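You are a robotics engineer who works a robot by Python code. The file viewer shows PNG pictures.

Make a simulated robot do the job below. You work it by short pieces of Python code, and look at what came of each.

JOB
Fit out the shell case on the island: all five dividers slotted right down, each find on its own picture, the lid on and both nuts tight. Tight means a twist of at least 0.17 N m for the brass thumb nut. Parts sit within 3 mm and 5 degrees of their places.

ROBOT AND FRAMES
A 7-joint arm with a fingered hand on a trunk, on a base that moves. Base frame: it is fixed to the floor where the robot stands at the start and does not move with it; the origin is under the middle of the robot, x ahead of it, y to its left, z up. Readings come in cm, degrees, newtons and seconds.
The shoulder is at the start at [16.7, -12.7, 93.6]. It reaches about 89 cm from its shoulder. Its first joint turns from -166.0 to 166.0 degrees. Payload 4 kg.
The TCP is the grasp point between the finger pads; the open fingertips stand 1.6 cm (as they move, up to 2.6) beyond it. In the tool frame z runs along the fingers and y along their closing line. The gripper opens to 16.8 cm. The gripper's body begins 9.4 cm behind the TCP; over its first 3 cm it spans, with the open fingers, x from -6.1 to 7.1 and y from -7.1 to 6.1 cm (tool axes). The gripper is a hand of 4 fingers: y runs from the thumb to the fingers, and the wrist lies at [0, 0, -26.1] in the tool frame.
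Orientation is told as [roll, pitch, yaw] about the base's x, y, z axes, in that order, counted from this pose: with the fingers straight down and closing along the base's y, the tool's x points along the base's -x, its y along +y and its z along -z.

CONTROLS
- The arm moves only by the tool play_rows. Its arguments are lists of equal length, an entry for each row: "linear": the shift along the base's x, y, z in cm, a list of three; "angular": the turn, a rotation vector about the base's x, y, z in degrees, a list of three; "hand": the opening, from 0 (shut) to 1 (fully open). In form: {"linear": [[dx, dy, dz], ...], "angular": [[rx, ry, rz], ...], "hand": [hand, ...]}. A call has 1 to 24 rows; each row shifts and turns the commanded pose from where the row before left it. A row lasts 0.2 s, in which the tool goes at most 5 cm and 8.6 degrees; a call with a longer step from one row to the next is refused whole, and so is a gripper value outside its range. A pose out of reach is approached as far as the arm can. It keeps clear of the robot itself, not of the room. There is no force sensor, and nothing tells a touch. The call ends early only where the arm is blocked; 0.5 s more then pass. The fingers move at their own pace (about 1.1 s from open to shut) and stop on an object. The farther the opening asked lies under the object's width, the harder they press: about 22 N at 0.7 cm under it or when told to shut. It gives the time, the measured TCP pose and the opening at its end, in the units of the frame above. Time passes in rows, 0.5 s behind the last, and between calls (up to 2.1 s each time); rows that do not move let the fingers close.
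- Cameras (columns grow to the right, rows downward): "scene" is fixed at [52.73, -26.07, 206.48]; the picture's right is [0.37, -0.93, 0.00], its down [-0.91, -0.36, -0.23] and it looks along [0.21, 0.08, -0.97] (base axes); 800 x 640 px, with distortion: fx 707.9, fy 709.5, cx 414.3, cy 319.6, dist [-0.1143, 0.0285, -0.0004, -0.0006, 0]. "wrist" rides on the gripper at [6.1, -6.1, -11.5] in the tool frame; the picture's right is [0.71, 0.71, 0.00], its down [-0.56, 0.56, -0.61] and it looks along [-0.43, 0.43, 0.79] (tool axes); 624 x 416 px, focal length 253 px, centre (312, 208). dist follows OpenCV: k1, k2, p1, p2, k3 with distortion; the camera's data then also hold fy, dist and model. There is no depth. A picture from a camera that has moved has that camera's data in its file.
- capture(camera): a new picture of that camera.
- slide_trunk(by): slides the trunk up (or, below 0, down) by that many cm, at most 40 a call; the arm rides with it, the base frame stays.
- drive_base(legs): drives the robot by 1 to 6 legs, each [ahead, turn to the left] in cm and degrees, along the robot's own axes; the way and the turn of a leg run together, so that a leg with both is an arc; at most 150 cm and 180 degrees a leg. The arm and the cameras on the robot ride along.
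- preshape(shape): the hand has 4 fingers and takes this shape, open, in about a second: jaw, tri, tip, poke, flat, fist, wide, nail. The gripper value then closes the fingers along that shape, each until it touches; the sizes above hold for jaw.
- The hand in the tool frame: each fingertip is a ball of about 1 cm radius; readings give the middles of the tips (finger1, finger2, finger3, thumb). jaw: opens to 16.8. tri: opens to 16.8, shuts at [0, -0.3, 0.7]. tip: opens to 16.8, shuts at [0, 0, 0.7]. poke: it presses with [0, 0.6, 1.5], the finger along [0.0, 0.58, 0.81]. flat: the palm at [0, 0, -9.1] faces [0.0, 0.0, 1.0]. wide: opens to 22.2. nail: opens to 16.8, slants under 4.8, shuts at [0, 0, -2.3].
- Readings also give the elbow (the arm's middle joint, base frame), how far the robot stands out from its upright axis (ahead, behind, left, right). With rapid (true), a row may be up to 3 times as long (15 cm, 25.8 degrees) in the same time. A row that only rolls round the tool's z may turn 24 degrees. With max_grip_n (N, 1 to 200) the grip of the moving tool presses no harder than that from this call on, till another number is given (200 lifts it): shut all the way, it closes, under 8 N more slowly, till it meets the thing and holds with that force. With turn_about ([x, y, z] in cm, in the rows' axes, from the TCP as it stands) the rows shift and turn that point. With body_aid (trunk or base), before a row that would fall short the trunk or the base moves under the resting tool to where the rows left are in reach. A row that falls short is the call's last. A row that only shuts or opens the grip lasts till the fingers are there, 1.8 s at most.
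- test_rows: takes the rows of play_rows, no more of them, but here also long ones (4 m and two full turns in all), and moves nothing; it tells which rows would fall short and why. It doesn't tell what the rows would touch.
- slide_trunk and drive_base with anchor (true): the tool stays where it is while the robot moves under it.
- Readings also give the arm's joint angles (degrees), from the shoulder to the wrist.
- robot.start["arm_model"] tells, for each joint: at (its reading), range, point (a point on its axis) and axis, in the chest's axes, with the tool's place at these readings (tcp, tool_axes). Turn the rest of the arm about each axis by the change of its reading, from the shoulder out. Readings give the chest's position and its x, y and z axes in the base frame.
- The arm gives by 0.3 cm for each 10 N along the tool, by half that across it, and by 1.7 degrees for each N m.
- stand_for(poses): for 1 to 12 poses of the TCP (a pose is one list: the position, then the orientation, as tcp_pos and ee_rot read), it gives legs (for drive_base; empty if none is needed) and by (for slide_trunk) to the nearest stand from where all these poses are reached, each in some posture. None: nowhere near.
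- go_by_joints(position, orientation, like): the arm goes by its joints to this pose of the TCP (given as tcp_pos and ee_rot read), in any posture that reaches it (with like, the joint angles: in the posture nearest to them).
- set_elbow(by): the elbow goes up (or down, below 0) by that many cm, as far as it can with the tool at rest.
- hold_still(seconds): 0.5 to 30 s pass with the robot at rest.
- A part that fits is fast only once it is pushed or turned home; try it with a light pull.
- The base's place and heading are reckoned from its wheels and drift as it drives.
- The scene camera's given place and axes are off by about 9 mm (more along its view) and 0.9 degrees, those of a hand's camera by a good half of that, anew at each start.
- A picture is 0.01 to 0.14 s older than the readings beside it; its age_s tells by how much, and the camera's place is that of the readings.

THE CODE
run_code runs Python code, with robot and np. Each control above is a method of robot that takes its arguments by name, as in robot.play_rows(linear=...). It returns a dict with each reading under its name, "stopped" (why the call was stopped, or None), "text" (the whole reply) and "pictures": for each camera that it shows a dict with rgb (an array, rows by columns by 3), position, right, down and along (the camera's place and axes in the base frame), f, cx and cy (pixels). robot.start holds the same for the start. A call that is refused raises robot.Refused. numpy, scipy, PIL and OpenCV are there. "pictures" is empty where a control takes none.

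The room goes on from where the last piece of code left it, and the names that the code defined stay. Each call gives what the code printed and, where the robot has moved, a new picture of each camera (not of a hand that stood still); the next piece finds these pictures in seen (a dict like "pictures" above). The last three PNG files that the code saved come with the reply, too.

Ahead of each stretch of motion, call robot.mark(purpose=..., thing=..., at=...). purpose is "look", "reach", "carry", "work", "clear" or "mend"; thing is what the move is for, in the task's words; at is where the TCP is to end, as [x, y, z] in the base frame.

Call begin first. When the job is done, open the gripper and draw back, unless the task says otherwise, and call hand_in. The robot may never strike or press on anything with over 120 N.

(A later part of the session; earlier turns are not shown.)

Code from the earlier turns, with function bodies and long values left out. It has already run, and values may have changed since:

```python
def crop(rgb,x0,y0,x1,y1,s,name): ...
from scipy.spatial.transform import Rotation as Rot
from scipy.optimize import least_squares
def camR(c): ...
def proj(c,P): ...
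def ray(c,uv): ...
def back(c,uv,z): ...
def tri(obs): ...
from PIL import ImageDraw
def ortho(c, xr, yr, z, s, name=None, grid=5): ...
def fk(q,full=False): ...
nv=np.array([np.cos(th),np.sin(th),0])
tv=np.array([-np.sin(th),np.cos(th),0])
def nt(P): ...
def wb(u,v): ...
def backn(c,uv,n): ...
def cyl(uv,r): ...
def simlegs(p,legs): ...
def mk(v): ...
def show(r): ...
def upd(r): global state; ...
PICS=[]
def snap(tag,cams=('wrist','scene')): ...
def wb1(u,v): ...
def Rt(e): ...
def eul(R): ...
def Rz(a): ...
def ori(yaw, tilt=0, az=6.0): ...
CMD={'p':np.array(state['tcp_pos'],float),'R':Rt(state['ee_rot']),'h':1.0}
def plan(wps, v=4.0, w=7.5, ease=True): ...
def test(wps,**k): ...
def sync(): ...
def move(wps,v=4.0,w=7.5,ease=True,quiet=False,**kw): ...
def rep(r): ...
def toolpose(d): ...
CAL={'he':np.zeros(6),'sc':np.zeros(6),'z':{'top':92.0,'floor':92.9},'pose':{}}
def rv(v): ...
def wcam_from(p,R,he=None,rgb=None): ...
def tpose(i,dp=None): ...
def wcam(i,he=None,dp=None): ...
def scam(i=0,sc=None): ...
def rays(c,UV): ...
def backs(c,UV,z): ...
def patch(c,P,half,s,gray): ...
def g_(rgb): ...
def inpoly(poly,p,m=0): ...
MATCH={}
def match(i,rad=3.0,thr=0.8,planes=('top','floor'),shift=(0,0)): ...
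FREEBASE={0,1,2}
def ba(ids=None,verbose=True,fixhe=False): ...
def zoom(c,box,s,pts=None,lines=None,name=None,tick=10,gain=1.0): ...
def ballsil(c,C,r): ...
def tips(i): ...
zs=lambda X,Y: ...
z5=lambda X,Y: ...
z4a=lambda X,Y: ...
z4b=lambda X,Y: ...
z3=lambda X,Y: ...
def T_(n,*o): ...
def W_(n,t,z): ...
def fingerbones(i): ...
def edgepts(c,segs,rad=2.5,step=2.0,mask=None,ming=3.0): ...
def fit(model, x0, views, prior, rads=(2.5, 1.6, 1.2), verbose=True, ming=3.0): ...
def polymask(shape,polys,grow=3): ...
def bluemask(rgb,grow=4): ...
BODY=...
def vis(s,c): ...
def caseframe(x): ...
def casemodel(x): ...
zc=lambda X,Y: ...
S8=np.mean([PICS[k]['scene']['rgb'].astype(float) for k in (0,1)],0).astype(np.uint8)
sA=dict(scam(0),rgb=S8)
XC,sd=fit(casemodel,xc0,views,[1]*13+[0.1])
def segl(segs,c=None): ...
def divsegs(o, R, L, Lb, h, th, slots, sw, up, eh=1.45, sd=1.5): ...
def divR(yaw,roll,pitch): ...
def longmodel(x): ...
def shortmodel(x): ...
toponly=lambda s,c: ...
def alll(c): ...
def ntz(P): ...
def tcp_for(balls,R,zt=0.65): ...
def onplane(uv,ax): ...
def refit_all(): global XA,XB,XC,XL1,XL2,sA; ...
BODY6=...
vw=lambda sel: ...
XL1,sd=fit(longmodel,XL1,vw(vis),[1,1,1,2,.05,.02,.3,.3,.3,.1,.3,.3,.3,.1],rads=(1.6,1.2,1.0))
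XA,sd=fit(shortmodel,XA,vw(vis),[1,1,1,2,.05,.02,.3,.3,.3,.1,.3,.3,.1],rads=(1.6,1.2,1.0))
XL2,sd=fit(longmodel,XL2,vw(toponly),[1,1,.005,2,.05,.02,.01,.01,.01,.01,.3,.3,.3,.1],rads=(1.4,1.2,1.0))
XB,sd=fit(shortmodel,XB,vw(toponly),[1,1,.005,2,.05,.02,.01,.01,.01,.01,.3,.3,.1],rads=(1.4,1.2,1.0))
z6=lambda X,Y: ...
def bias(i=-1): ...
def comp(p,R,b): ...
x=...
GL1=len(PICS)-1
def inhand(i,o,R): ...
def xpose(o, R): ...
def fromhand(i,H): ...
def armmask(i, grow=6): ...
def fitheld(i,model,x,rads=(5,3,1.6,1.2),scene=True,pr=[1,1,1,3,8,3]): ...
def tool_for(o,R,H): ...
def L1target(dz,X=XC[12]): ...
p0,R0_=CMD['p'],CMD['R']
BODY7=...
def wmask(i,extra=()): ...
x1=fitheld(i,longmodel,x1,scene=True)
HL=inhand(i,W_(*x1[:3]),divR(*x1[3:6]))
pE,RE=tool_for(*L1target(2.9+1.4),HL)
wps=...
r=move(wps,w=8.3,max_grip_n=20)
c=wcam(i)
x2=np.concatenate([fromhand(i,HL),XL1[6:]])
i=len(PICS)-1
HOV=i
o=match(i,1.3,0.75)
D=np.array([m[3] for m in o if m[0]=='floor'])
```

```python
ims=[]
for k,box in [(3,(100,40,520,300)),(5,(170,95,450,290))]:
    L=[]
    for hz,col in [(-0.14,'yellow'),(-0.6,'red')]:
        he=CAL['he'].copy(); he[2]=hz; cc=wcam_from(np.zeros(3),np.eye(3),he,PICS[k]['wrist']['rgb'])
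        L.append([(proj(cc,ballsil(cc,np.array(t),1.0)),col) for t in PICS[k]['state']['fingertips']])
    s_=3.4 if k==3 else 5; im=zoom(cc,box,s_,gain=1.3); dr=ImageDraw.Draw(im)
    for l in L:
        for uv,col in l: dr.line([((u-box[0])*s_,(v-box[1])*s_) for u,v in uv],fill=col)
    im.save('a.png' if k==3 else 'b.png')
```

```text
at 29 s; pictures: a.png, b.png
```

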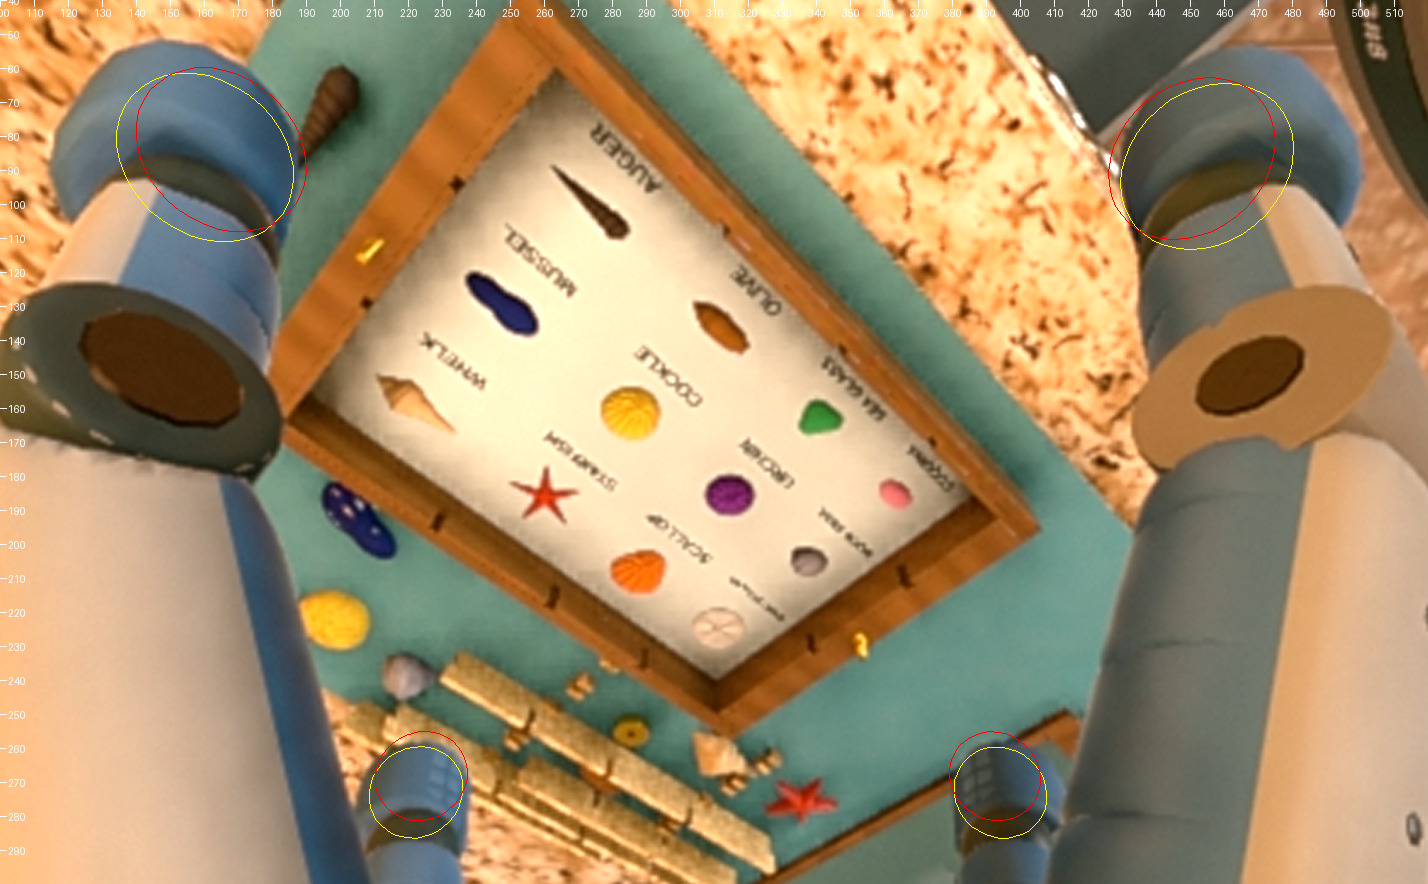

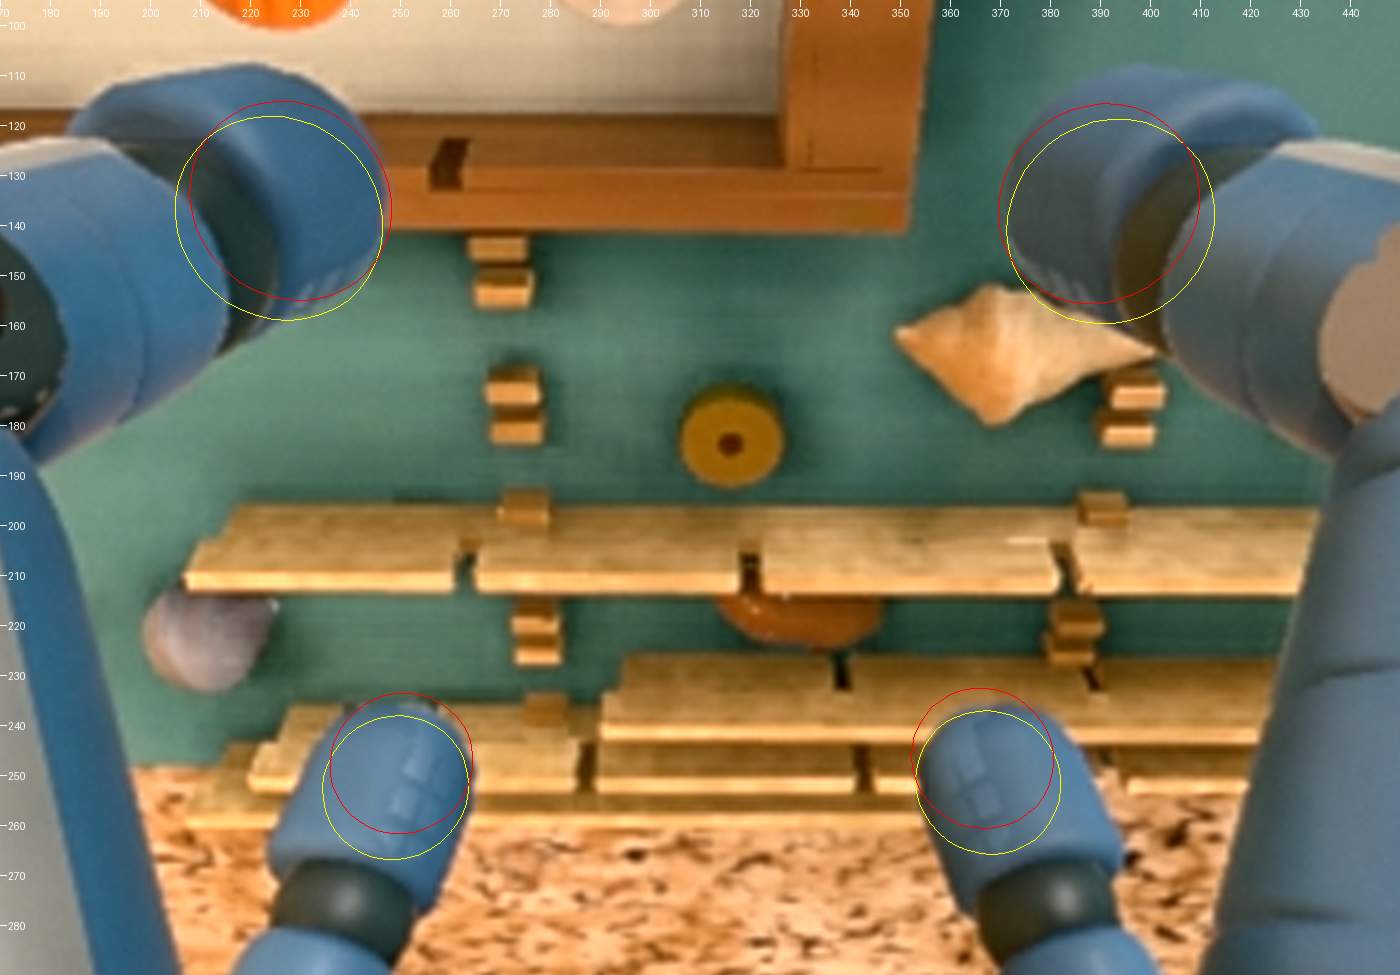

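```python
import inspect
HE_PRIOR=(np.array([0,0,-0.28,0,0,0]),np.array([.5,.5,.08,.35,.35,.35]))
def ba(ids=None,verbose=False):
    ids=sorted(ids or [i for i in MATCH if len(MATCH[i])>=6])
    x0=np.concatenate([CAL['he'],CAL['sc'],[CAL['z']['top'],CAL['z']['floor']]]+[CAL['pose'].get(i,np.zeros(6)) for i in ids])
    data={i:{pl:(np.array([m[1] for m in MATCH.get(i,[]) if m[0]==pl]),np.array([m[2] for m in MATCH.get(i,[]) if m[0]==pl])) for pl in('top','floor')} for i in ids}
    def res(x,parts=False):
        he,sc,z=x[:6],x[6:12],{'top':x[12],'floor':x[13]}; S_=scam(0,sc); out=[]; info={}; pri=[]
        for k,i in enumerate(ids):
            dp=x[14+6*k:20+6*k]; wc=wcam(i,he,dp)
            for pl,(a,b) in data[i].items():
                if len(a)==0: continue
                P=backs(S_,a,z[pl]); e=proj(wc,P)-b
                dep=(P-wc['position'])@wc['along']; sg=np.sqrt(0.25**2+(0.03*253/dep)**2)[:,None]
                e_=e/sg; e_=e_/np.sqrt(np.sqrt(1+(e_**2).sum(1,keepdims=True)/2))**1.5
                out.append(e_.ravel()); info[(i,pl)]=(len(a),float(np.median(np.linalg.norm(e,axis=1)).round(2)))
            pri.append(dp/(np.array([2,2,.06,.1,.1,1.5]) if i in FREEBASE else np.array([.06,.06,.06,.08,.08,.08])))
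        pri+= [(he-HE_PRIOR[0])/HE_PRIOR[1],sc/np.array([3,3,1.5,1,1,2])]
        return info if parts else np.concatenate(out+pri)
    s=least_squares(res,x0,x_scale=0.1); x=s.x
    CAL['he']=x[:6];CAL['sc']=x[6:12];CAL['z']={'top':x[12],'floor':x[13]}
    for k,i in enumerate(ids): CAL['pose'][i]=x[14+6*k:20+6*k]
    print('he',x[:6].round(2),'sc',x[6:12].round(2),'z',x[12:14].round(2))
    if verbose: print(res(x,True))
oldS=dict(sA); oldz=93.495
ba()
def remap(P,dz):  # carry a point from the old calibration to the new, through the scene picture
    return back(scam(0),proj(oldS,P)[0],P[2]+dz)
def remapx(x,dz,dyaw):
    x=x.copy(); P=remap(W_(*x[:3]),dz); x[:3]=[P@nv,P@tv,P[2]]; x[3]+=dyaw; return x
dz=CAL['z']['floor']-oldz; sA=dict(scam(0),rgb=S8)
dyaw=np.degrees(Rot.from_matrix(camR(sA).T@camR(oldS)).as_rotvec()[2]); print(dz,dyaw)
P=remap(W_(XC[0],XC[1],XC[3]),dz); XC[0],XC[1],XC[3]=P@nv,P@tv,P[2]; XC[2]+=dyaw
XA=remapx(XA,dz,dyaw); XB=remapx(XB,dz,dyaw); XL1=remapx(XL1,dz,dyaw); XL2=remapx(XL2,dz,dyaw)
held=[[(0,176),(480,176),(480,222),(0,222)]]
views=[(sA,None,vis,1)]+[(wcam(k),wmask(k),vis,1) for k in (2,3,4,5)]+[(wcam(HOV),wmask(HOV,held),vis,1.5)]
XC,sd=fit(casemodel,XC,views,[1]*13+[0.1],rads=(2.5,1.5,1.2)); print(XC.round(3)); oC,RC=caseframe(XC)
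c=wcam(HOV)
x2=np.concatenate([fromhand(HOV,inhand(GL1,W_(*XL1[:3])+tv*0.2,divR(*XL1[3:6]))),XL1[6:]]); print(x2[:6])
x2=fitheld(HOV,longmodel,x2)
zoom(c,(0,40,560,260),2.5,lines=segl(longmodel(x2),c)+[(l,'red') for l in segl(casemodel(XC),c)],name='a.png',tick=50,gain=1.3);
s_=scam(HOV); zoom(s_,(380,320,530,400),8,lines=segl(longmodel(x2),s_),name='b.png',gain=1.3);
def relcase(x):
    o=RC.T@(W_(*x[:3])-oC); R=RC.T@divR(*x[3:6]); print('in case frame',o.round(3),'top over rim',round(o[2]-XC[3],3),'ZXY',Rot.from_matrix(R).as_euler('ZXY',degrees=True).round(2))
    for e in(1,-1): print('  end',(o+R@np.array([0,e*x[6],-1.45])).round(3),'body corner',(o+R@np.array([0,e*x[7],-x[8]])).round(3))
relcase(x2)
```

```text
he [ 0.57 -0.45 -0.28 -0.12  0.27 -0.3 ] sc [ 0.79 -0.64 -1.27 -0.53  0.06 -0.71] z [91.83 93.56]
0.06223311765654671 0.37531475127050645
  n 514 med|e| 0.09 inl 0.97
  n 341 med|e| 0.1 inl 0.97
  n 421 med|e| 0.1 inl 0.97
  n 424 med|e| 0.11 inl 0.97
  n 177 med|e| 0.12 inl 1.0
  n 206 med|e| 0.09 inl 0.99
[ 73.087 -40.304  -0.162  96.675  15.01   10.763  17.43   11.969   8.711   1.697  -6.107   2.604  -4.501   0.573]
[  69.4430031   -40.19185505  101.1911564  -180.80183517    1.90305584   -2.90858324]
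  n 251 med|e| 0.2 inl 0.94
  n 165 med|e| 0.19 inl 0.87
fit [  69.319  -40.093  101.303 -179.858   -1.558   -1.32 ] +- [0.005 0.009 0.006 0.036 0.105 0.044]
in case frame [ -3.768   0.2   101.303] top over rim 4.628 ZXY [-179.7    -1.32   -1.56]
  end [ -3.726 -15.131  99.5  ] body corner [ -3.767 -14.599  98.119]
  end [ -3.889  15.598 100.208] body corner [-3.925 15.129 98.804]
at 29 s; pictures: a.png, b.png
```

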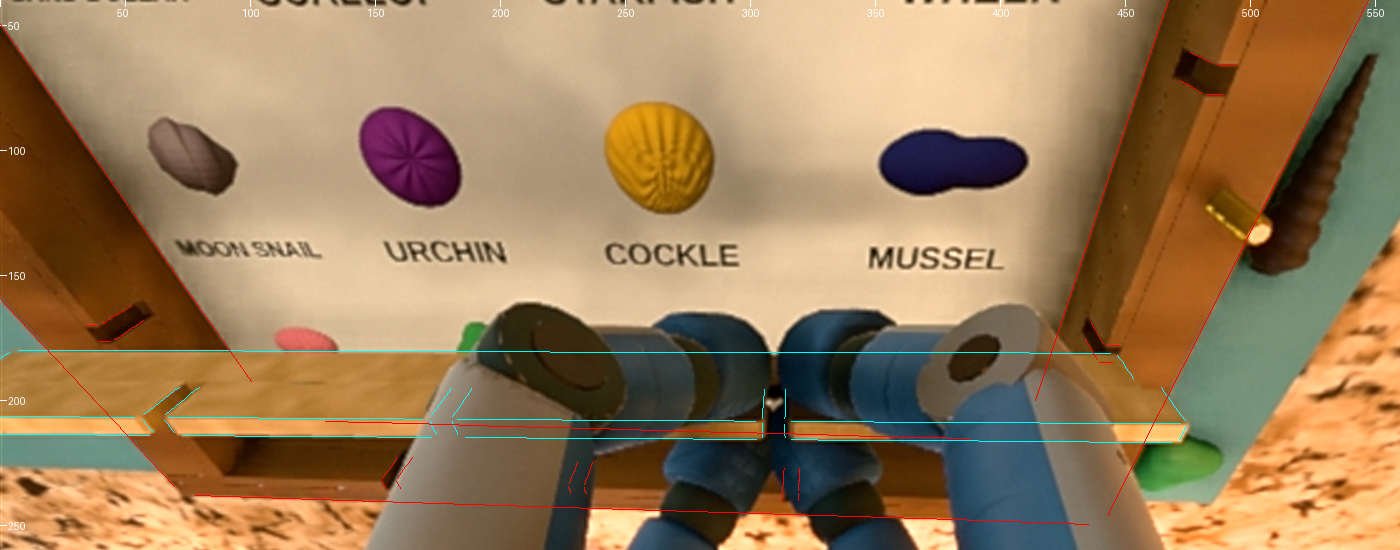

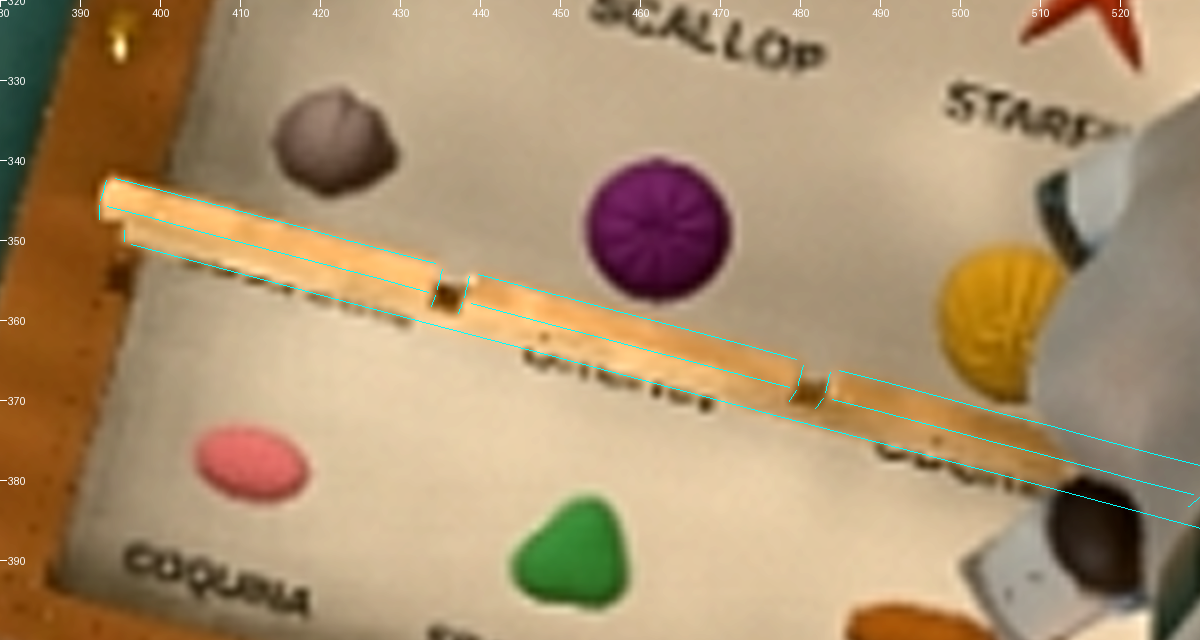

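```python
XL1,sd=fit(longmodel,XL1,[(sA,None,vis,0.3)]+[(wcam(k),wmask(k),vis,w) for k,w in ((4,.3),(5,.6),(6,1.5))],[1,1,1,2,.02,.02,.3,.3,.3,.1,.3,.3,.3,.1],rads=(2,1.2,1.0)); print('L1',XL1.round(3),sd.round(3))
def multi(x):
    return longmodel(np.concatenate([x[:6],x[6:]]))
for k,xx in ((HOV,x2),):
    xx=xx.copy(); xx[6:]=XL1[6:]
    y,sd=fit(longmodel,xx,[(wcam(k),wmask(k),vis,1.5),(scam(k),armmask(k),vis,0.5)],[1,1,1,3,8,3,.1,.1,.1,.1,.002,.002,.002,.1],rads=(2.5,1.5,1.2)); print(y.round(3),sd.round(3))
g=g_(PICS[7]['wrist']['rgb']); print(g[172:220,90:150].mean(1).round(0)); print(g[208:213,50:75].mean(0).round(0)); print(g[209:214,300:320].mean(0).round(0))
zoom(wcam(HOV),(440,40,530,150),10,name='a.png',gain=1.8);
```

```text
n 282 med|e| 0.15 inl 0.98
  n 180 med|e| 0.13 inl 0.96
  n 309 med|e| 0.15 inl 0.94
  n 225 med|e| 0.06 inl 0.97
L1 [ 94.562 -23.932  95.609  -0.135  -0.037   0.012  15.411  14.902   2.849   0.564  -8.657  -1.706   6.082   0.524] [0.013 0.043 0.018 0.017 0.02  0.02  0.047 0.049 0.007 0.003 0.045 0.048 0.043 0.006]
  n 249 med|e| 0.09 inl 0.95
  n 164 med|e| 0.14 inl 0.92
[  69.316  -40.096  101.294 -179.912   -1.236   -1.379   15.385   14.924    2.82     0.53    -8.657   -1.706    6.082    0.558] [0.01  0.008 0.011 0.057 0.276 0.065 0.021 0.023 0.02  0.004 0.002 0.002 0.002 0.01 ]
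[ 54.  51.  50.  48.  48.  51.  61.  64.  73.  72.  75.  77.  80.  82.  85.  88.  94.  98. 103. 109. 109. 113. 115. 117. 118. 120. 121. 122. 124. 125. 127.
 127. 126. 127. 121. 132. 170. 168. 166. 166. 170. 172.  96.  61.  67.  68.  66.  71.]
[175. 173. 172. 160. 141. 123. 105.  85.  82.  83.  83.  85. 108. 124. 141. 163. 172. 173. 171. 171. 171. 170. 169. 168. 168.]
[114. 112. 110. 110. 113. 109.  70.  53.  55.  55.  35.  25.  27.  30.  30.  51.  88.  91.  90.  93.]
at 29 s; pictures: a.png
```

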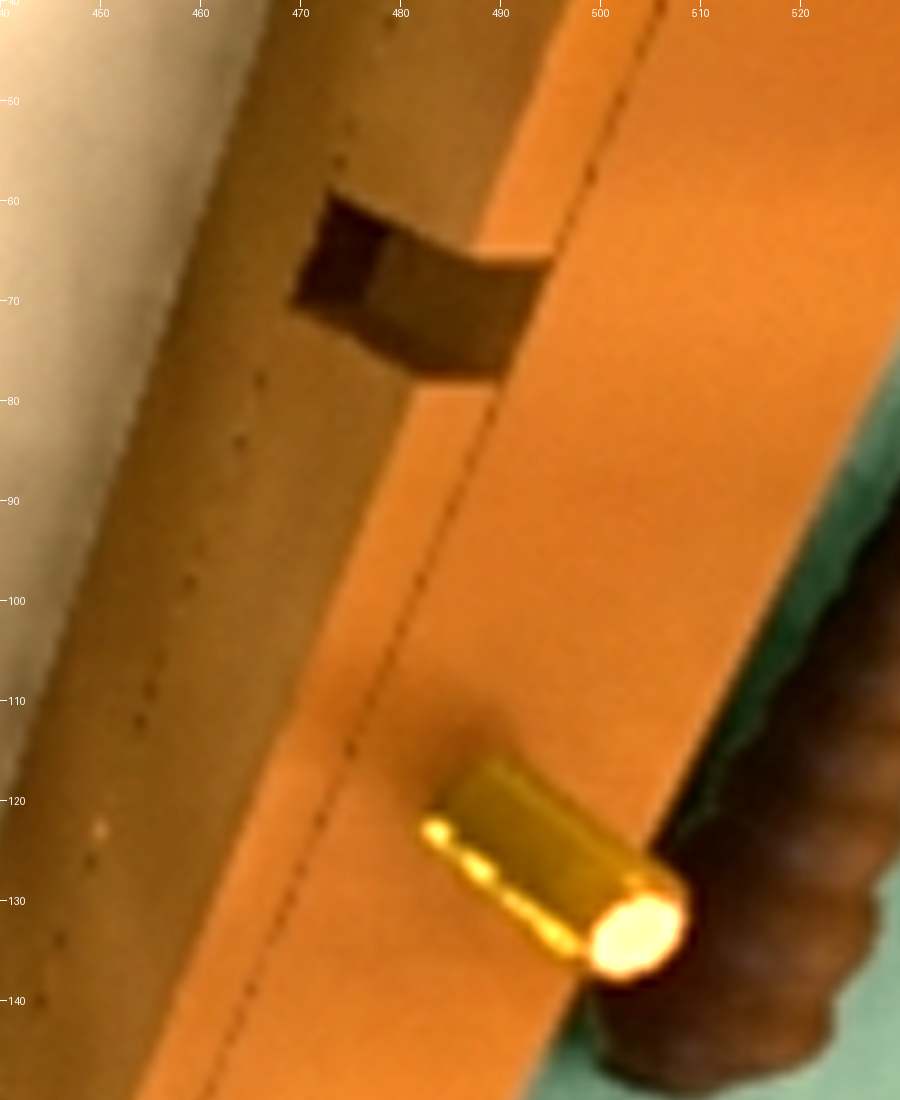

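```python
LD=np.array([15.40,14.91,2.85,0.52,-8.67,-1.70,6.09,0.55])
STATIC=[]   # further fixed edges (dividers in place)
def refine(i,extra=(),rads=(2.0,1.2),usecase=True,segs_extra=(),verbose=True):
    match(i,0.5,0.8); m=wmask(i,extra); dp=CAL['pose'].get(i,np.zeros(6)); S_=scam(0)
    segs=(casemodel(XC) if usecase else [])+STATIC+list(segs_extra)
    M=[(backs(S_,mm[1],CAL['z'][mm[0]])[0],mm[2]) for mm in MATCH[i]]
    for rad in rads:
        c=wcam(i,dp=dp); e=edgepts(c,[s if vis(s,c) else None for s in segs],rad,mask=m)
        P=np.array([segs[o[0]][0]+(segs[o[0]][1]-segs[o[0]][0])*o[1] for o in e]); uv=np.array([o[2] for o in e]); nn=np.array([o[3] for o in e])
        def res(x,parts=False):
            c=wcam(i,dp=x); out=[]
            if len(e): r=((proj(c,P)-uv)*nn).sum(1)/0.3; out.append(r/(1+r*r/2)**0.4)
            if M: r=((proj(c,[a for a,b in M])-np.array([b for a,b in M]))/0.45).ravel(); out.append(r/(1+r*r/2)**0.4)
            return out if parts else np.concatenate(out+[x/np.array([.06,.06,.06,.08,.08,.08])])
        dp=least_squares(res,dp,x_scale=0.05).x
    CAL['pose'][i]=dp
    if verbose: print('pose corr',dp.round(3),'edges',len(e),'matches',len(M),[np.median(abs(o)).round(2) for o in res(dp,True)])
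def measure(model,H,dims,tag,extra=held,rads=(3,1.6,1.2)):
    snap(tag); i=len(PICS)-1; refine(i,extra)
    x=fitheld(i,model,np.concatenate([fromhand(i,H),dims]),rads=rads)
    relcase(x); return i,x,inhand(i,W_(*x[:3]),divR(*x[3:6]))
def place_cmd(i,H,o,R):
    p,Rt_=tool_for(o,R,H); return comp(p,Rt_,bias(i))
refine(HOV,held); x2=fitheld(HOV,longmodel,np.concatenate([x2[:6],LD]),rads=(2,1.2)); relcase(x2)
HL=inhand(HOV,W_(*x2[:3]),divR(*x2[3:6]))
p,R=place_cmd(HOV,HL,*L1target(2.85+0.3))
move([(p,R,None)],v=0.8)
i,x3,HL=measure(longmodel,HL,LD,'L1a')
```

```text
pose corr [ 0.012  0.004 -0.046 -0.017 -0.075  0.067] edges 208 matches 67 [np.float64(0.3), np.float64(0.12)]
  n 251 med|e| 0.09 inl 0.96
  n 164 med|e| 0.13 inl 0.94
fit [  69.322  -40.096  101.302 -179.891   -1.602   -1.356] +- [0.004 0.009 0.005 0.035 0.096 0.042]
in case frame [ -3.765   0.197 101.302] top over rim 4.627 ZXY [-179.73   -1.36   -1.6 ]
  end [ -3.733 -15.164  99.489] body corner [ -3.775 -14.641  98.101]
  end [ -3.879  15.627 100.218] body corner [-3.915 15.17  98.807]
t 29.8 tcp [72.89, -38.92, 99.46] [-0.4, -2.1, 140.0] err [-0.01  0.09  0.01] [ 0.1 -0.1  0.1] grip 1.34 q [36.0, -19.9, 2.1, 117.8, -2.9, 61.9, 121.8] chest z 110.58
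pose corr [-0.034  0.047 -0.017 -0.003  0.106 -0.039] edges 203 matches 58 [np.float64(0.35), np.float64(0.28)]
  n 247 med|e| 0.11 inl 0.97
  n 165 med|e| 0.12 inl 0.9
fit [  68.538  -40.377   99.703 -179.912   -0.603    0.139] +- [0.004 0.01  0.006 0.036 0.099 0.046]
in case frame [-4.549 -0.086 99.703] top over rim 3.028 ZXY [-179.75    0.14   -0.6 ]
  end [ -4.497 -15.49   98.291] body corner [ -4.514 -15.003  96.889]
  end [-4.631 15.31  98.216] body corner [-4.643 14.817 96.817]
at 30 s; pictures: scene, wrist
```

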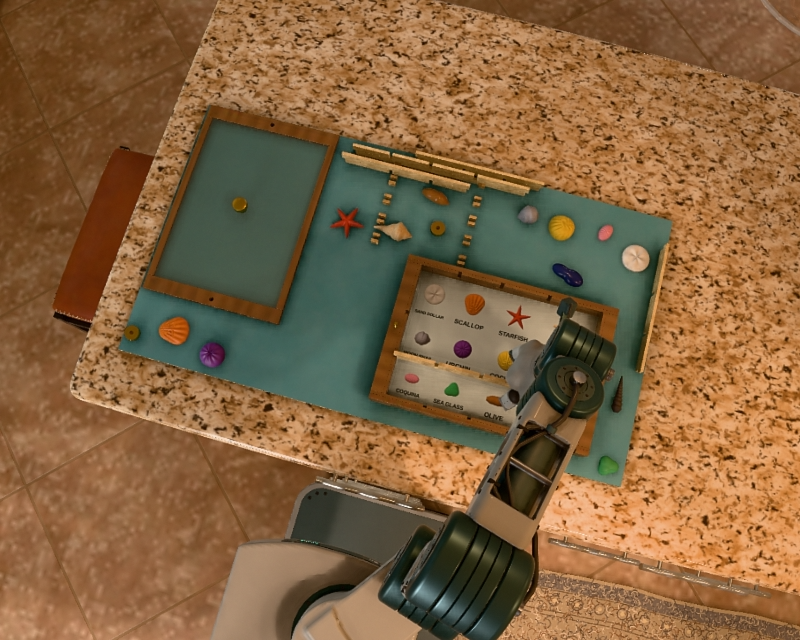

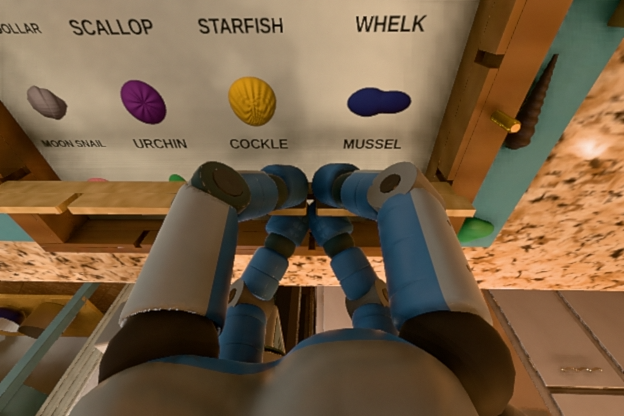

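```python
c=wcam(i); oo,RR=W_(*x3[:3]),divR(*x3[3:6])
def onface(c,uv,oo,RR,X):
    v=RR.T@ray(c,uv); p=RR.T@(c['position']-oo); return (p+v*(X-p[0])/v[0]).round(2)
zoom(c,(425,160,495,230),10,lines=segl(longmodel(x3),c)+[(l,'red') for l in segl(casemodel(XC),c)],name='a.png',gain=1.5)
c7=wcam(8); zoom(c7,(425,160,495,230),10,name='b.png',gain=1.3);
```

```text
at 30 s; pictures: a.png, b.png
```

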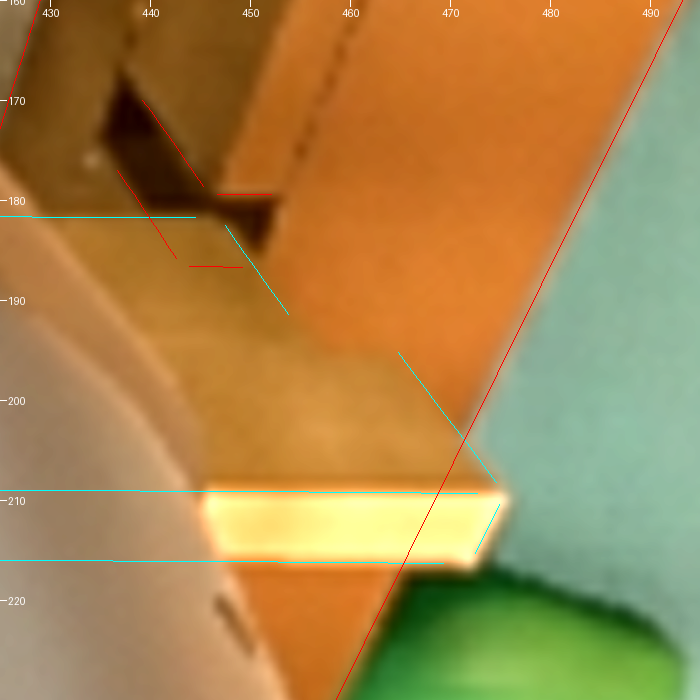

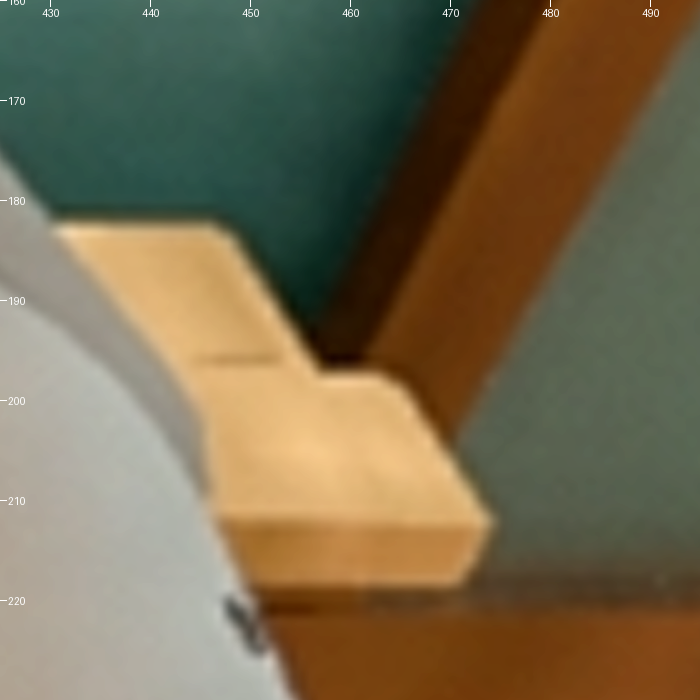

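```python
p1,R1=place_cmd(i,HL,*L1target(3.0)); p2,R2=place_cmd(i,HL,*L1target(1.62))
print((p1-CMD['p']).round(3),np.degrees(Rot.from_matrix(R1@CMD['R'].T).as_rotvec()).round(2))
def rows_to(poses,h=None,**kw):
    lin=[];ang=[];hand=[];pp,RR=CMD['p'],CMD['R']
    for ps in poses:
        p,R=ps[0],ps[1]; hh=ps[2] if len(ps)>2 else (CMD['h'] if h is None else h)
        lin.append((np.array(p)-pp).round(4).tolist()); ang.append(np.degrees(Rot.from_matrix(R@RR.T).as_rotvec()).round(4).tolist()); hand.append(float(hh)); pp,RR=np.array(p),R
    r=upd(robot.play_rows(linear=lin,angular=ang,hand=hand,**kw))
    if r['stopped']: print('STOPPED',r['text']); sync(); CMD['h']=hand[-1]; return r
    CMD.update(p=pp,R=RR,h=hand[-1]); rep(r); return r
rows_to([(p1,R1)]+[(p1+(p2-p1)*f,R2) for f in (0.1,0.35,0.7,1.0)])
i,x4,HL=measure(longmodel,HL,LD,'L1b')
c=wcam(i); zoom(c,(0,130,500,250),2.8,lines=segl(longmodel(x4),c)+[(l,'red') for l in segl(casemodel(XC),c)],name='a.png',tick=50,gain=1.4);
```

```text
[ 0.03   0.091 -0.044] [ 0.2  -0.59 -0.25]
t 31.3 tcp [73.11, -38.88, 98.25] [-1.1, -1.9, 139.6] err [0.18 0.04 0.22] [ 0.3 -0.1 -0.1] grip 1.37 q [35.9, -19.4, 3.0, 119.5, -3.7, 58.6, 122.5] chest z 110.59
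pose corr [-0.029  0.083 -0.059  0.006  0.063 -0.052] edges 243 matches 44 [np.float64(0.48), np.float64(0.18)]
  n 97 med|e| 0.46 inl 0.55
  n 172 med|e| 0.2 inl 0.85
fit [  68.795  -40.274   98.593 -180.523    0.516   -0.147] +- [0.007 0.014 0.011 0.041 0.26  0.07 ]
in case frame [-4.292  0.017 98.593] top over rim 1.918 ZXY [179.64  -0.15   0.52]
  end [ -4.376 -15.379  97.104] body corner [ -4.36  -14.885  95.705]
  end [-4.181 15.421 97.183] body corner [-4.172 14.934 95.782]
at 31 s; pictures: scene, wrist, a.png
```

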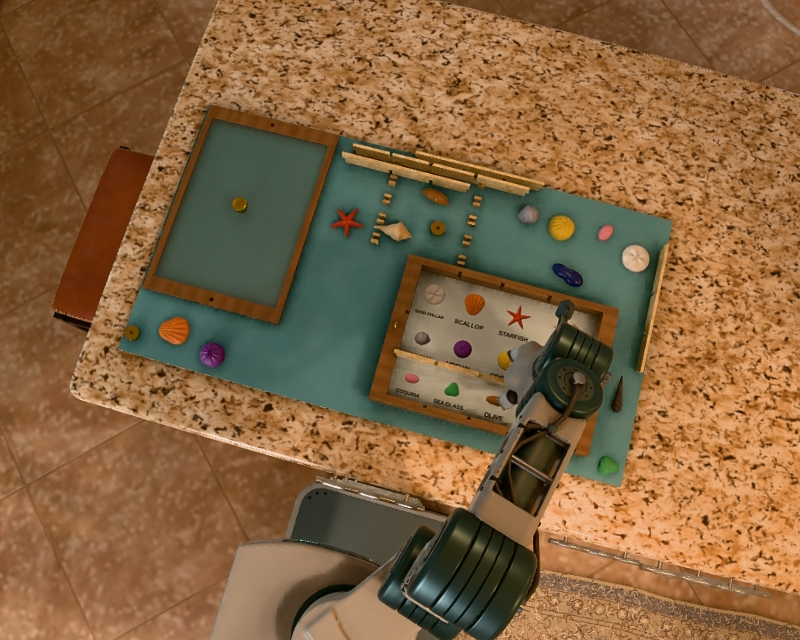

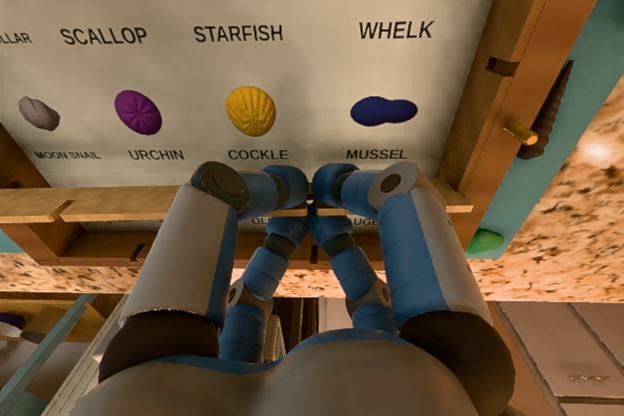

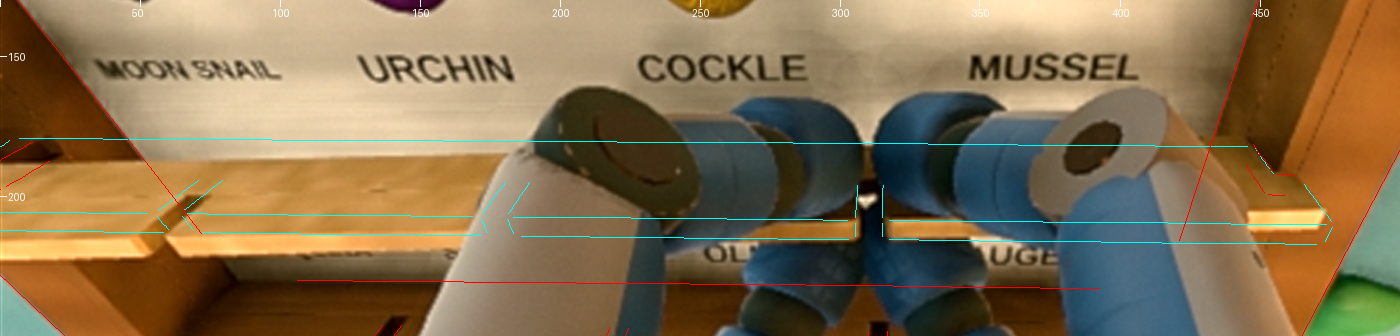

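```python
x4=x3.copy(); x4[:6]=[68.75,-40.25,98.8,-180.2,0,-3.2]
x4=fitheld(i,longmodel,x4,rads=(6,3,1.6,1.2)); relcase(x4); HL=inhand(i,W_(*x4[:3]),divR(*x4[3:6]))
c=wcam(i); zoom(c,(0,130,500,250),2.8,lines=segl(longmodel(x4),c)+[(l,'red') for l in segl(casemodel(XC),c)],name='a.png',tick=50,gain=1.4);
zoom(c,(0,150,110,250),9,name='b.png',gain=1.6);
s_=scam(i); zoom(s_,(380,330,450,380),14,lines=segl(longmodel(x4),s_),name='c.png',gain=1.3);
```

```text
n 246 med|e| 0.1 inl 0.97
  n 173 med|e| 0.21 inl 0.83
fit [  68.737  -40.309   98.837 -180.157    0.404   -2.724] +- [0.004 0.01  0.005 0.036 0.1   0.047]
in case frame [-4.349 -0.018 98.837] top over rim 2.162 ZXY [-180.     -2.72    0.4 ]
  end [ -4.338 -15.331  96.657] body corner [ -4.328 -14.775  95.282]
  end [-4.34  15.434 98.121] body corner [-4.33  15.011 96.699]
at 31 s; pictures: a.png, b.png, c.png
```

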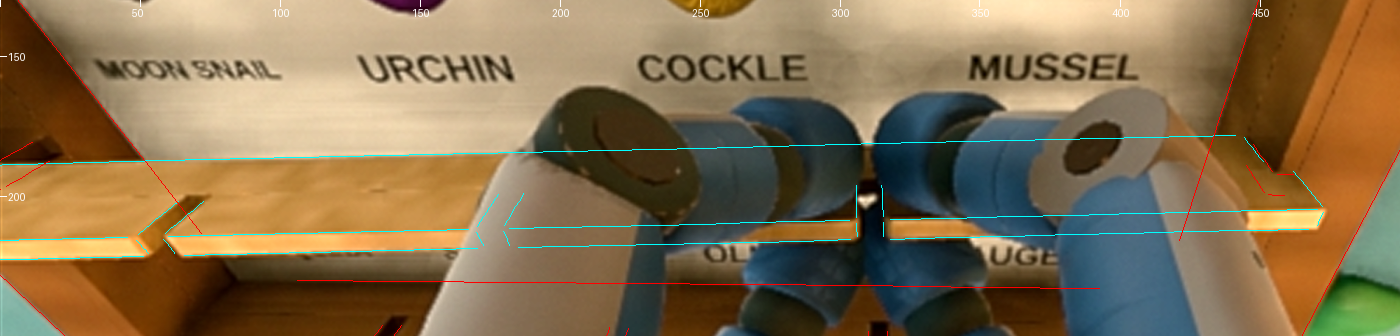

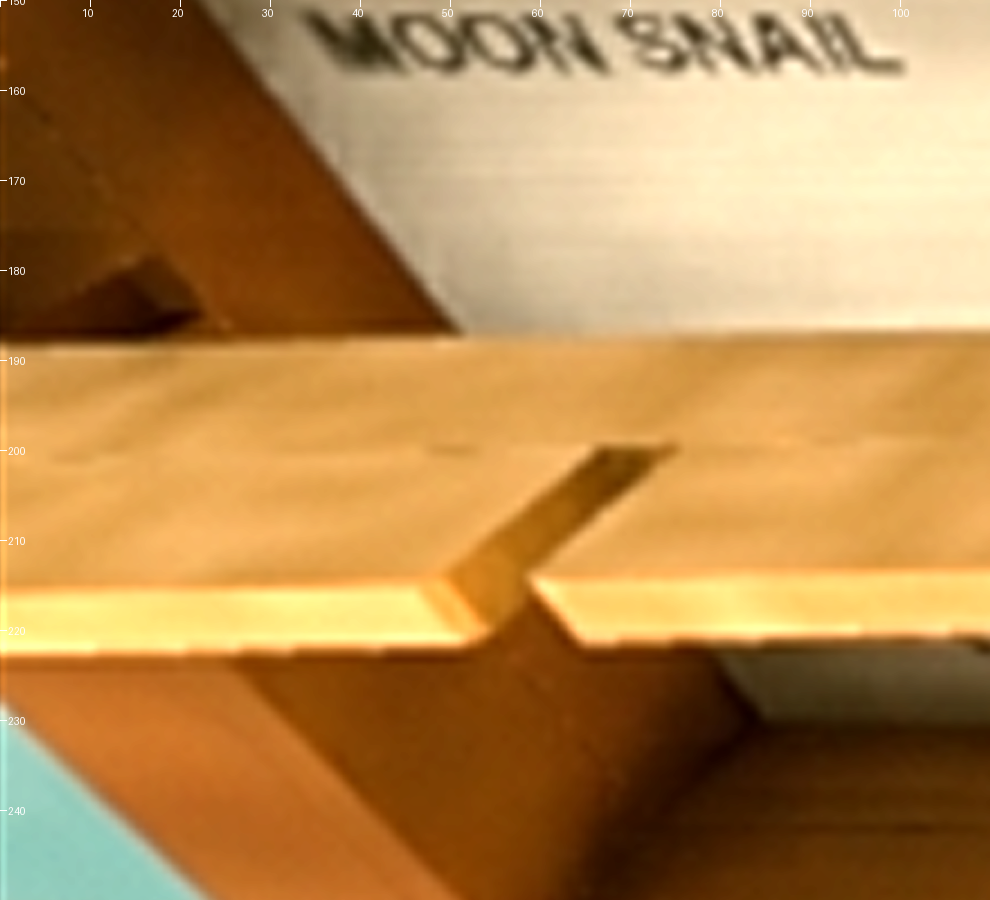

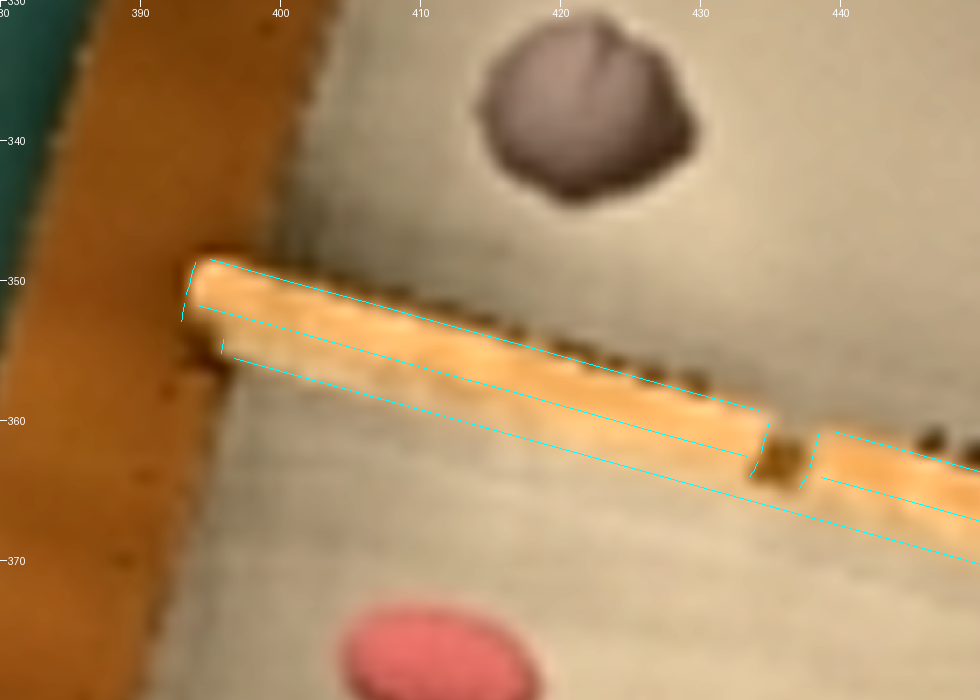

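```python
ex,ey,ez=RC.T
p=CMD['p'].copy(); R=CMD['R']
rows_to([(p+ez*0.22,R),(p+ez*0.25-ex*0.16-ey*0.10,R)])
i,x5,HL=measure(longmodel,HL,LD,'L1c',rads=(5,3,1.6,1.2))
c=wcam(i); zoom(c,(0,130,500,250),2.8,lines=segl(longmodel(x5),c)+[(l,'red') for l in segl(casemodel(XC),c)],name='a.png',tick=50,gain=1.4);
```

```text
t 32.2 tcp [72.76, -38.84, 98.27] [-1.1, -1.9, 139.6] err [-0.02  0.2  -0.01] [ 0.3 -0.1 -0.1] grip 1.35 q [36.1, -19.5, 2.4, 120.0, -3.7, 58.7, 122.4] chest z 110.58
pose corr [ 0.003  0.073 -0.062 -0.018  0.069 -0.057] edges 237 matches 41 [np.float64(0.53), np.float64(0.25)]
  n 241 med|e| 0.1 inl 0.95
  n 170 med|e| 0.16 inl 0.82
fit [  68.519  -40.337   98.84  -180.661   -0.147   -2.7  ] +- [0.004 0.01  0.005 0.037 0.104 0.047]
in case frame [-4.568 -0.046 98.84 ] top over rim 2.165 ZXY [179.5   -2.7   -0.15]
  end [ -4.705 -15.36   96.666] body corner [ -4.704 -14.805  95.291]
  end [-4.437 15.404 98.117] body corner [-4.444 14.981 96.696]
at 32 s; pictures: scene, wrist, a.png
```

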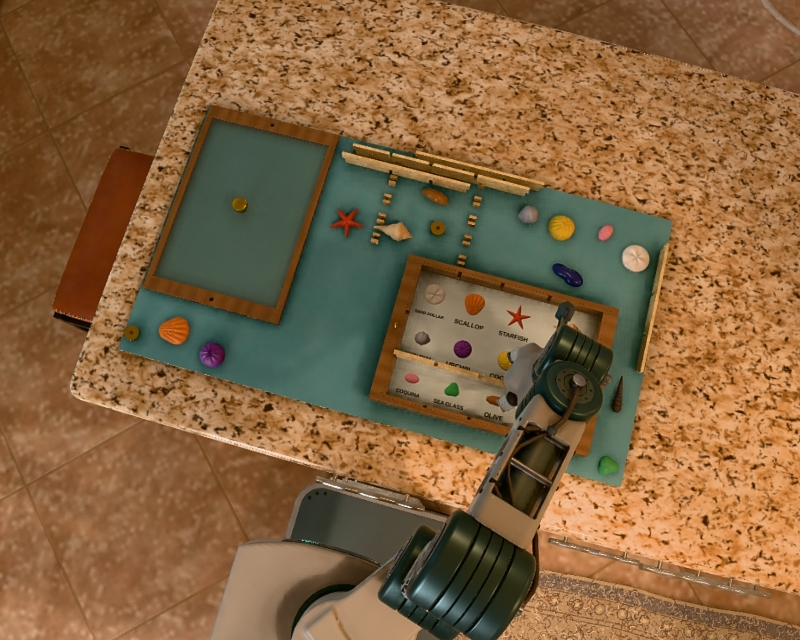

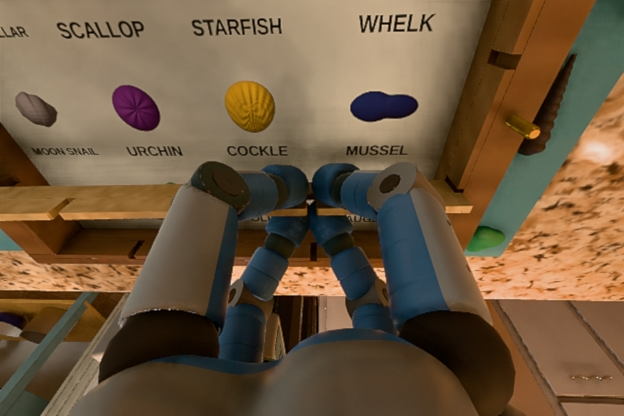

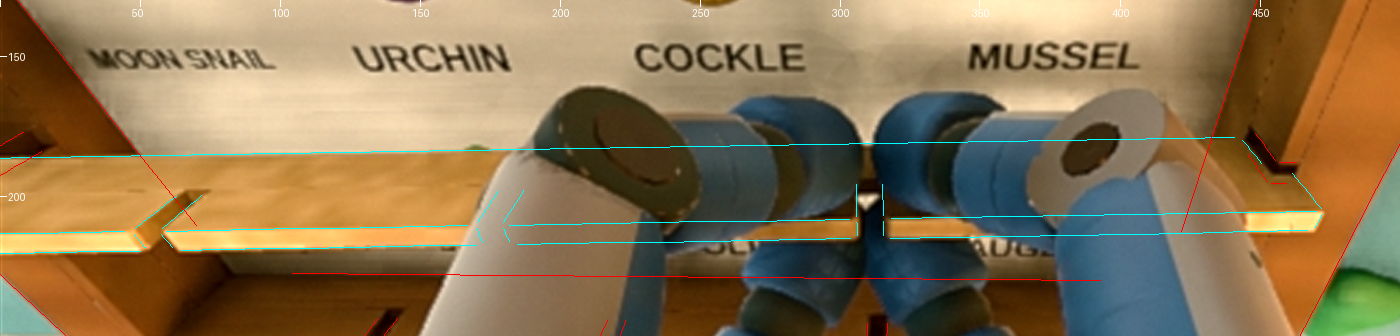

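```python
p=CMD['p'].copy(); R=CMD['R']
rows_to([(p+ex*a+ey*b_+ez*c_,R) for a,b_,c_ in [(0.0,-0.03,-0.10),(0.05,-0.06,-0.16),(0.10,-0.06,-0.2),(0.15,-0.06,-0.25),(0.18,-0.06,-0.32),(0.18,-0.06,-0.45)]])
i,x5,HL=measure(longmodel,HL,LD,'L1d',rads=(5,3,1.6,1.2))
c=wcam(i); zoom(c,(0,130,500,250),2.8,lines=segl(longmodel(x5),c)+[(l,'red') for l in segl(casemodel(XC),c)],name='a.png',tick=50,gain=1.4);
```

```text
t 33.9 tcp [73.05, -38.98, 97.7] [-1.0, -1.8, 139.4] err [ 0.09  0.1  -0.13] [ 0.2 -0.1 -0.2] grip 1.35 q [35.9, -19.5, 3.2, 120.1, -3.2, 57.8, 122.2] chest z 110.58
pose corr [-0.045  0.087  0.042 -0.068  0.069  0.061] edges 238 matches 39 [np.float64(0.46), np.float64(0.19)]
  n 187 med|e| 0.45 inl 0.56
  n 60 med|e| 0.12 inl 0.92
fit [  68.627  -40.34    98.388 -180.272    6.998   -1.584] +- [0.006 0.015 0.008 0.055 0.23  0.071]
in case frame [-4.459 -0.049 98.388] top over rim 1.713 ZXY [179.89  -1.58   7.  ]
  end [ -4.312 -15.404  96.523] body corner [ -4.14  -14.876  95.148]
  end [-4.253 15.384 97.375] body corner [-4.083 14.933 95.972]
at 34 s; pictures: scene, wrist, a.png
```

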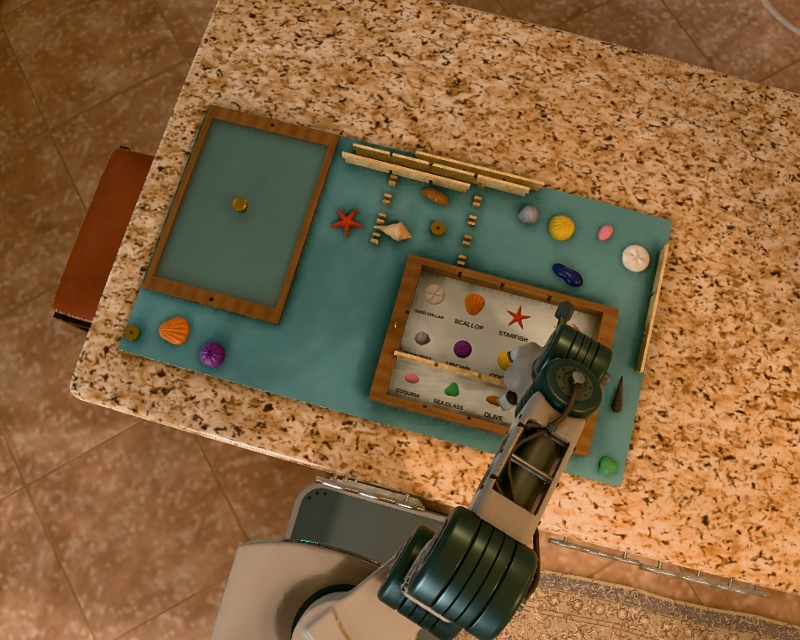

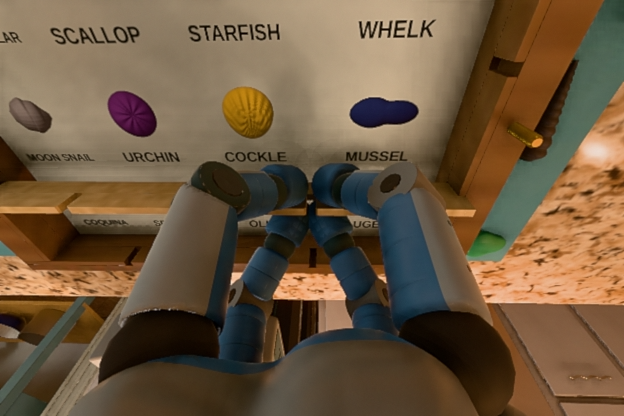

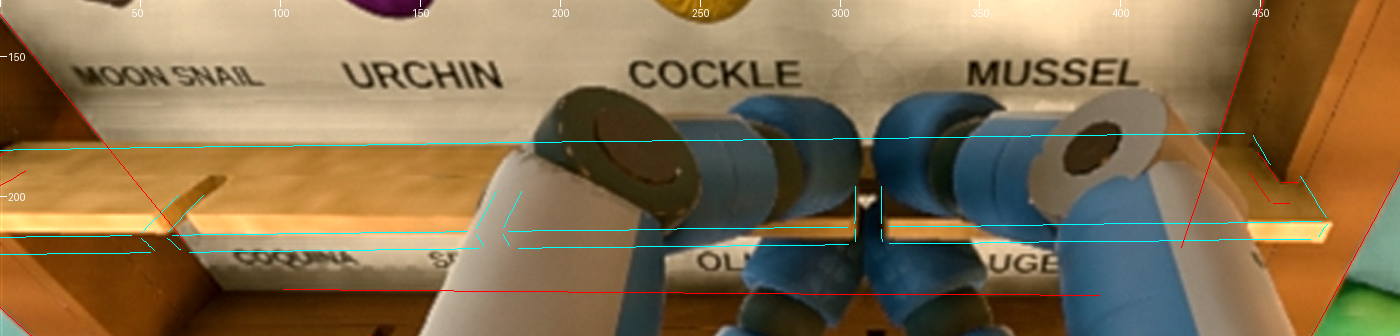

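```python
x5[:6]=[68.6,-40.33,98.0,-180.2,0,0]
x5=fitheld(i,longmodel,x5,rads=(5,3,1.6,1.2)); relcase(x5); HL=inhand(i,W_(*x5[:3]),divR(*x5[3:6]))
c=wcam(i); zoom(c,(0,130,500,250),2.8,lines=segl(longmodel(x5),c)+[(l,'red') for l in segl(casemodel(XC),c)],name='a.png',tick=50,gain=1.4);
s_=scam(i); zoom(s_,(380,330,450,380),14,lines=segl(longmodel(x5),s_),name='c.png',gain=1.3);
```

```text
n 250 med|e| 0.14 inl 0.91
  n 164 med|e| 0.13 inl 0.89
fit [  68.729  -40.312   98.095 -180.318   -0.705    0.095] +- [0.004 0.009 0.005 0.031 0.1   0.041]
in case frame [-4.358 -0.02  98.095] top over rim 1.42 ZXY [179.84   0.1   -0.71]
  end [ -4.418 -15.423  96.671] body corner [ -4.434 -14.935  95.27 ]
  end [-4.334 15.377 96.619] body corner [-4.352 14.885 95.22 ]
at 34 s; pictures: a.png, c.png
```

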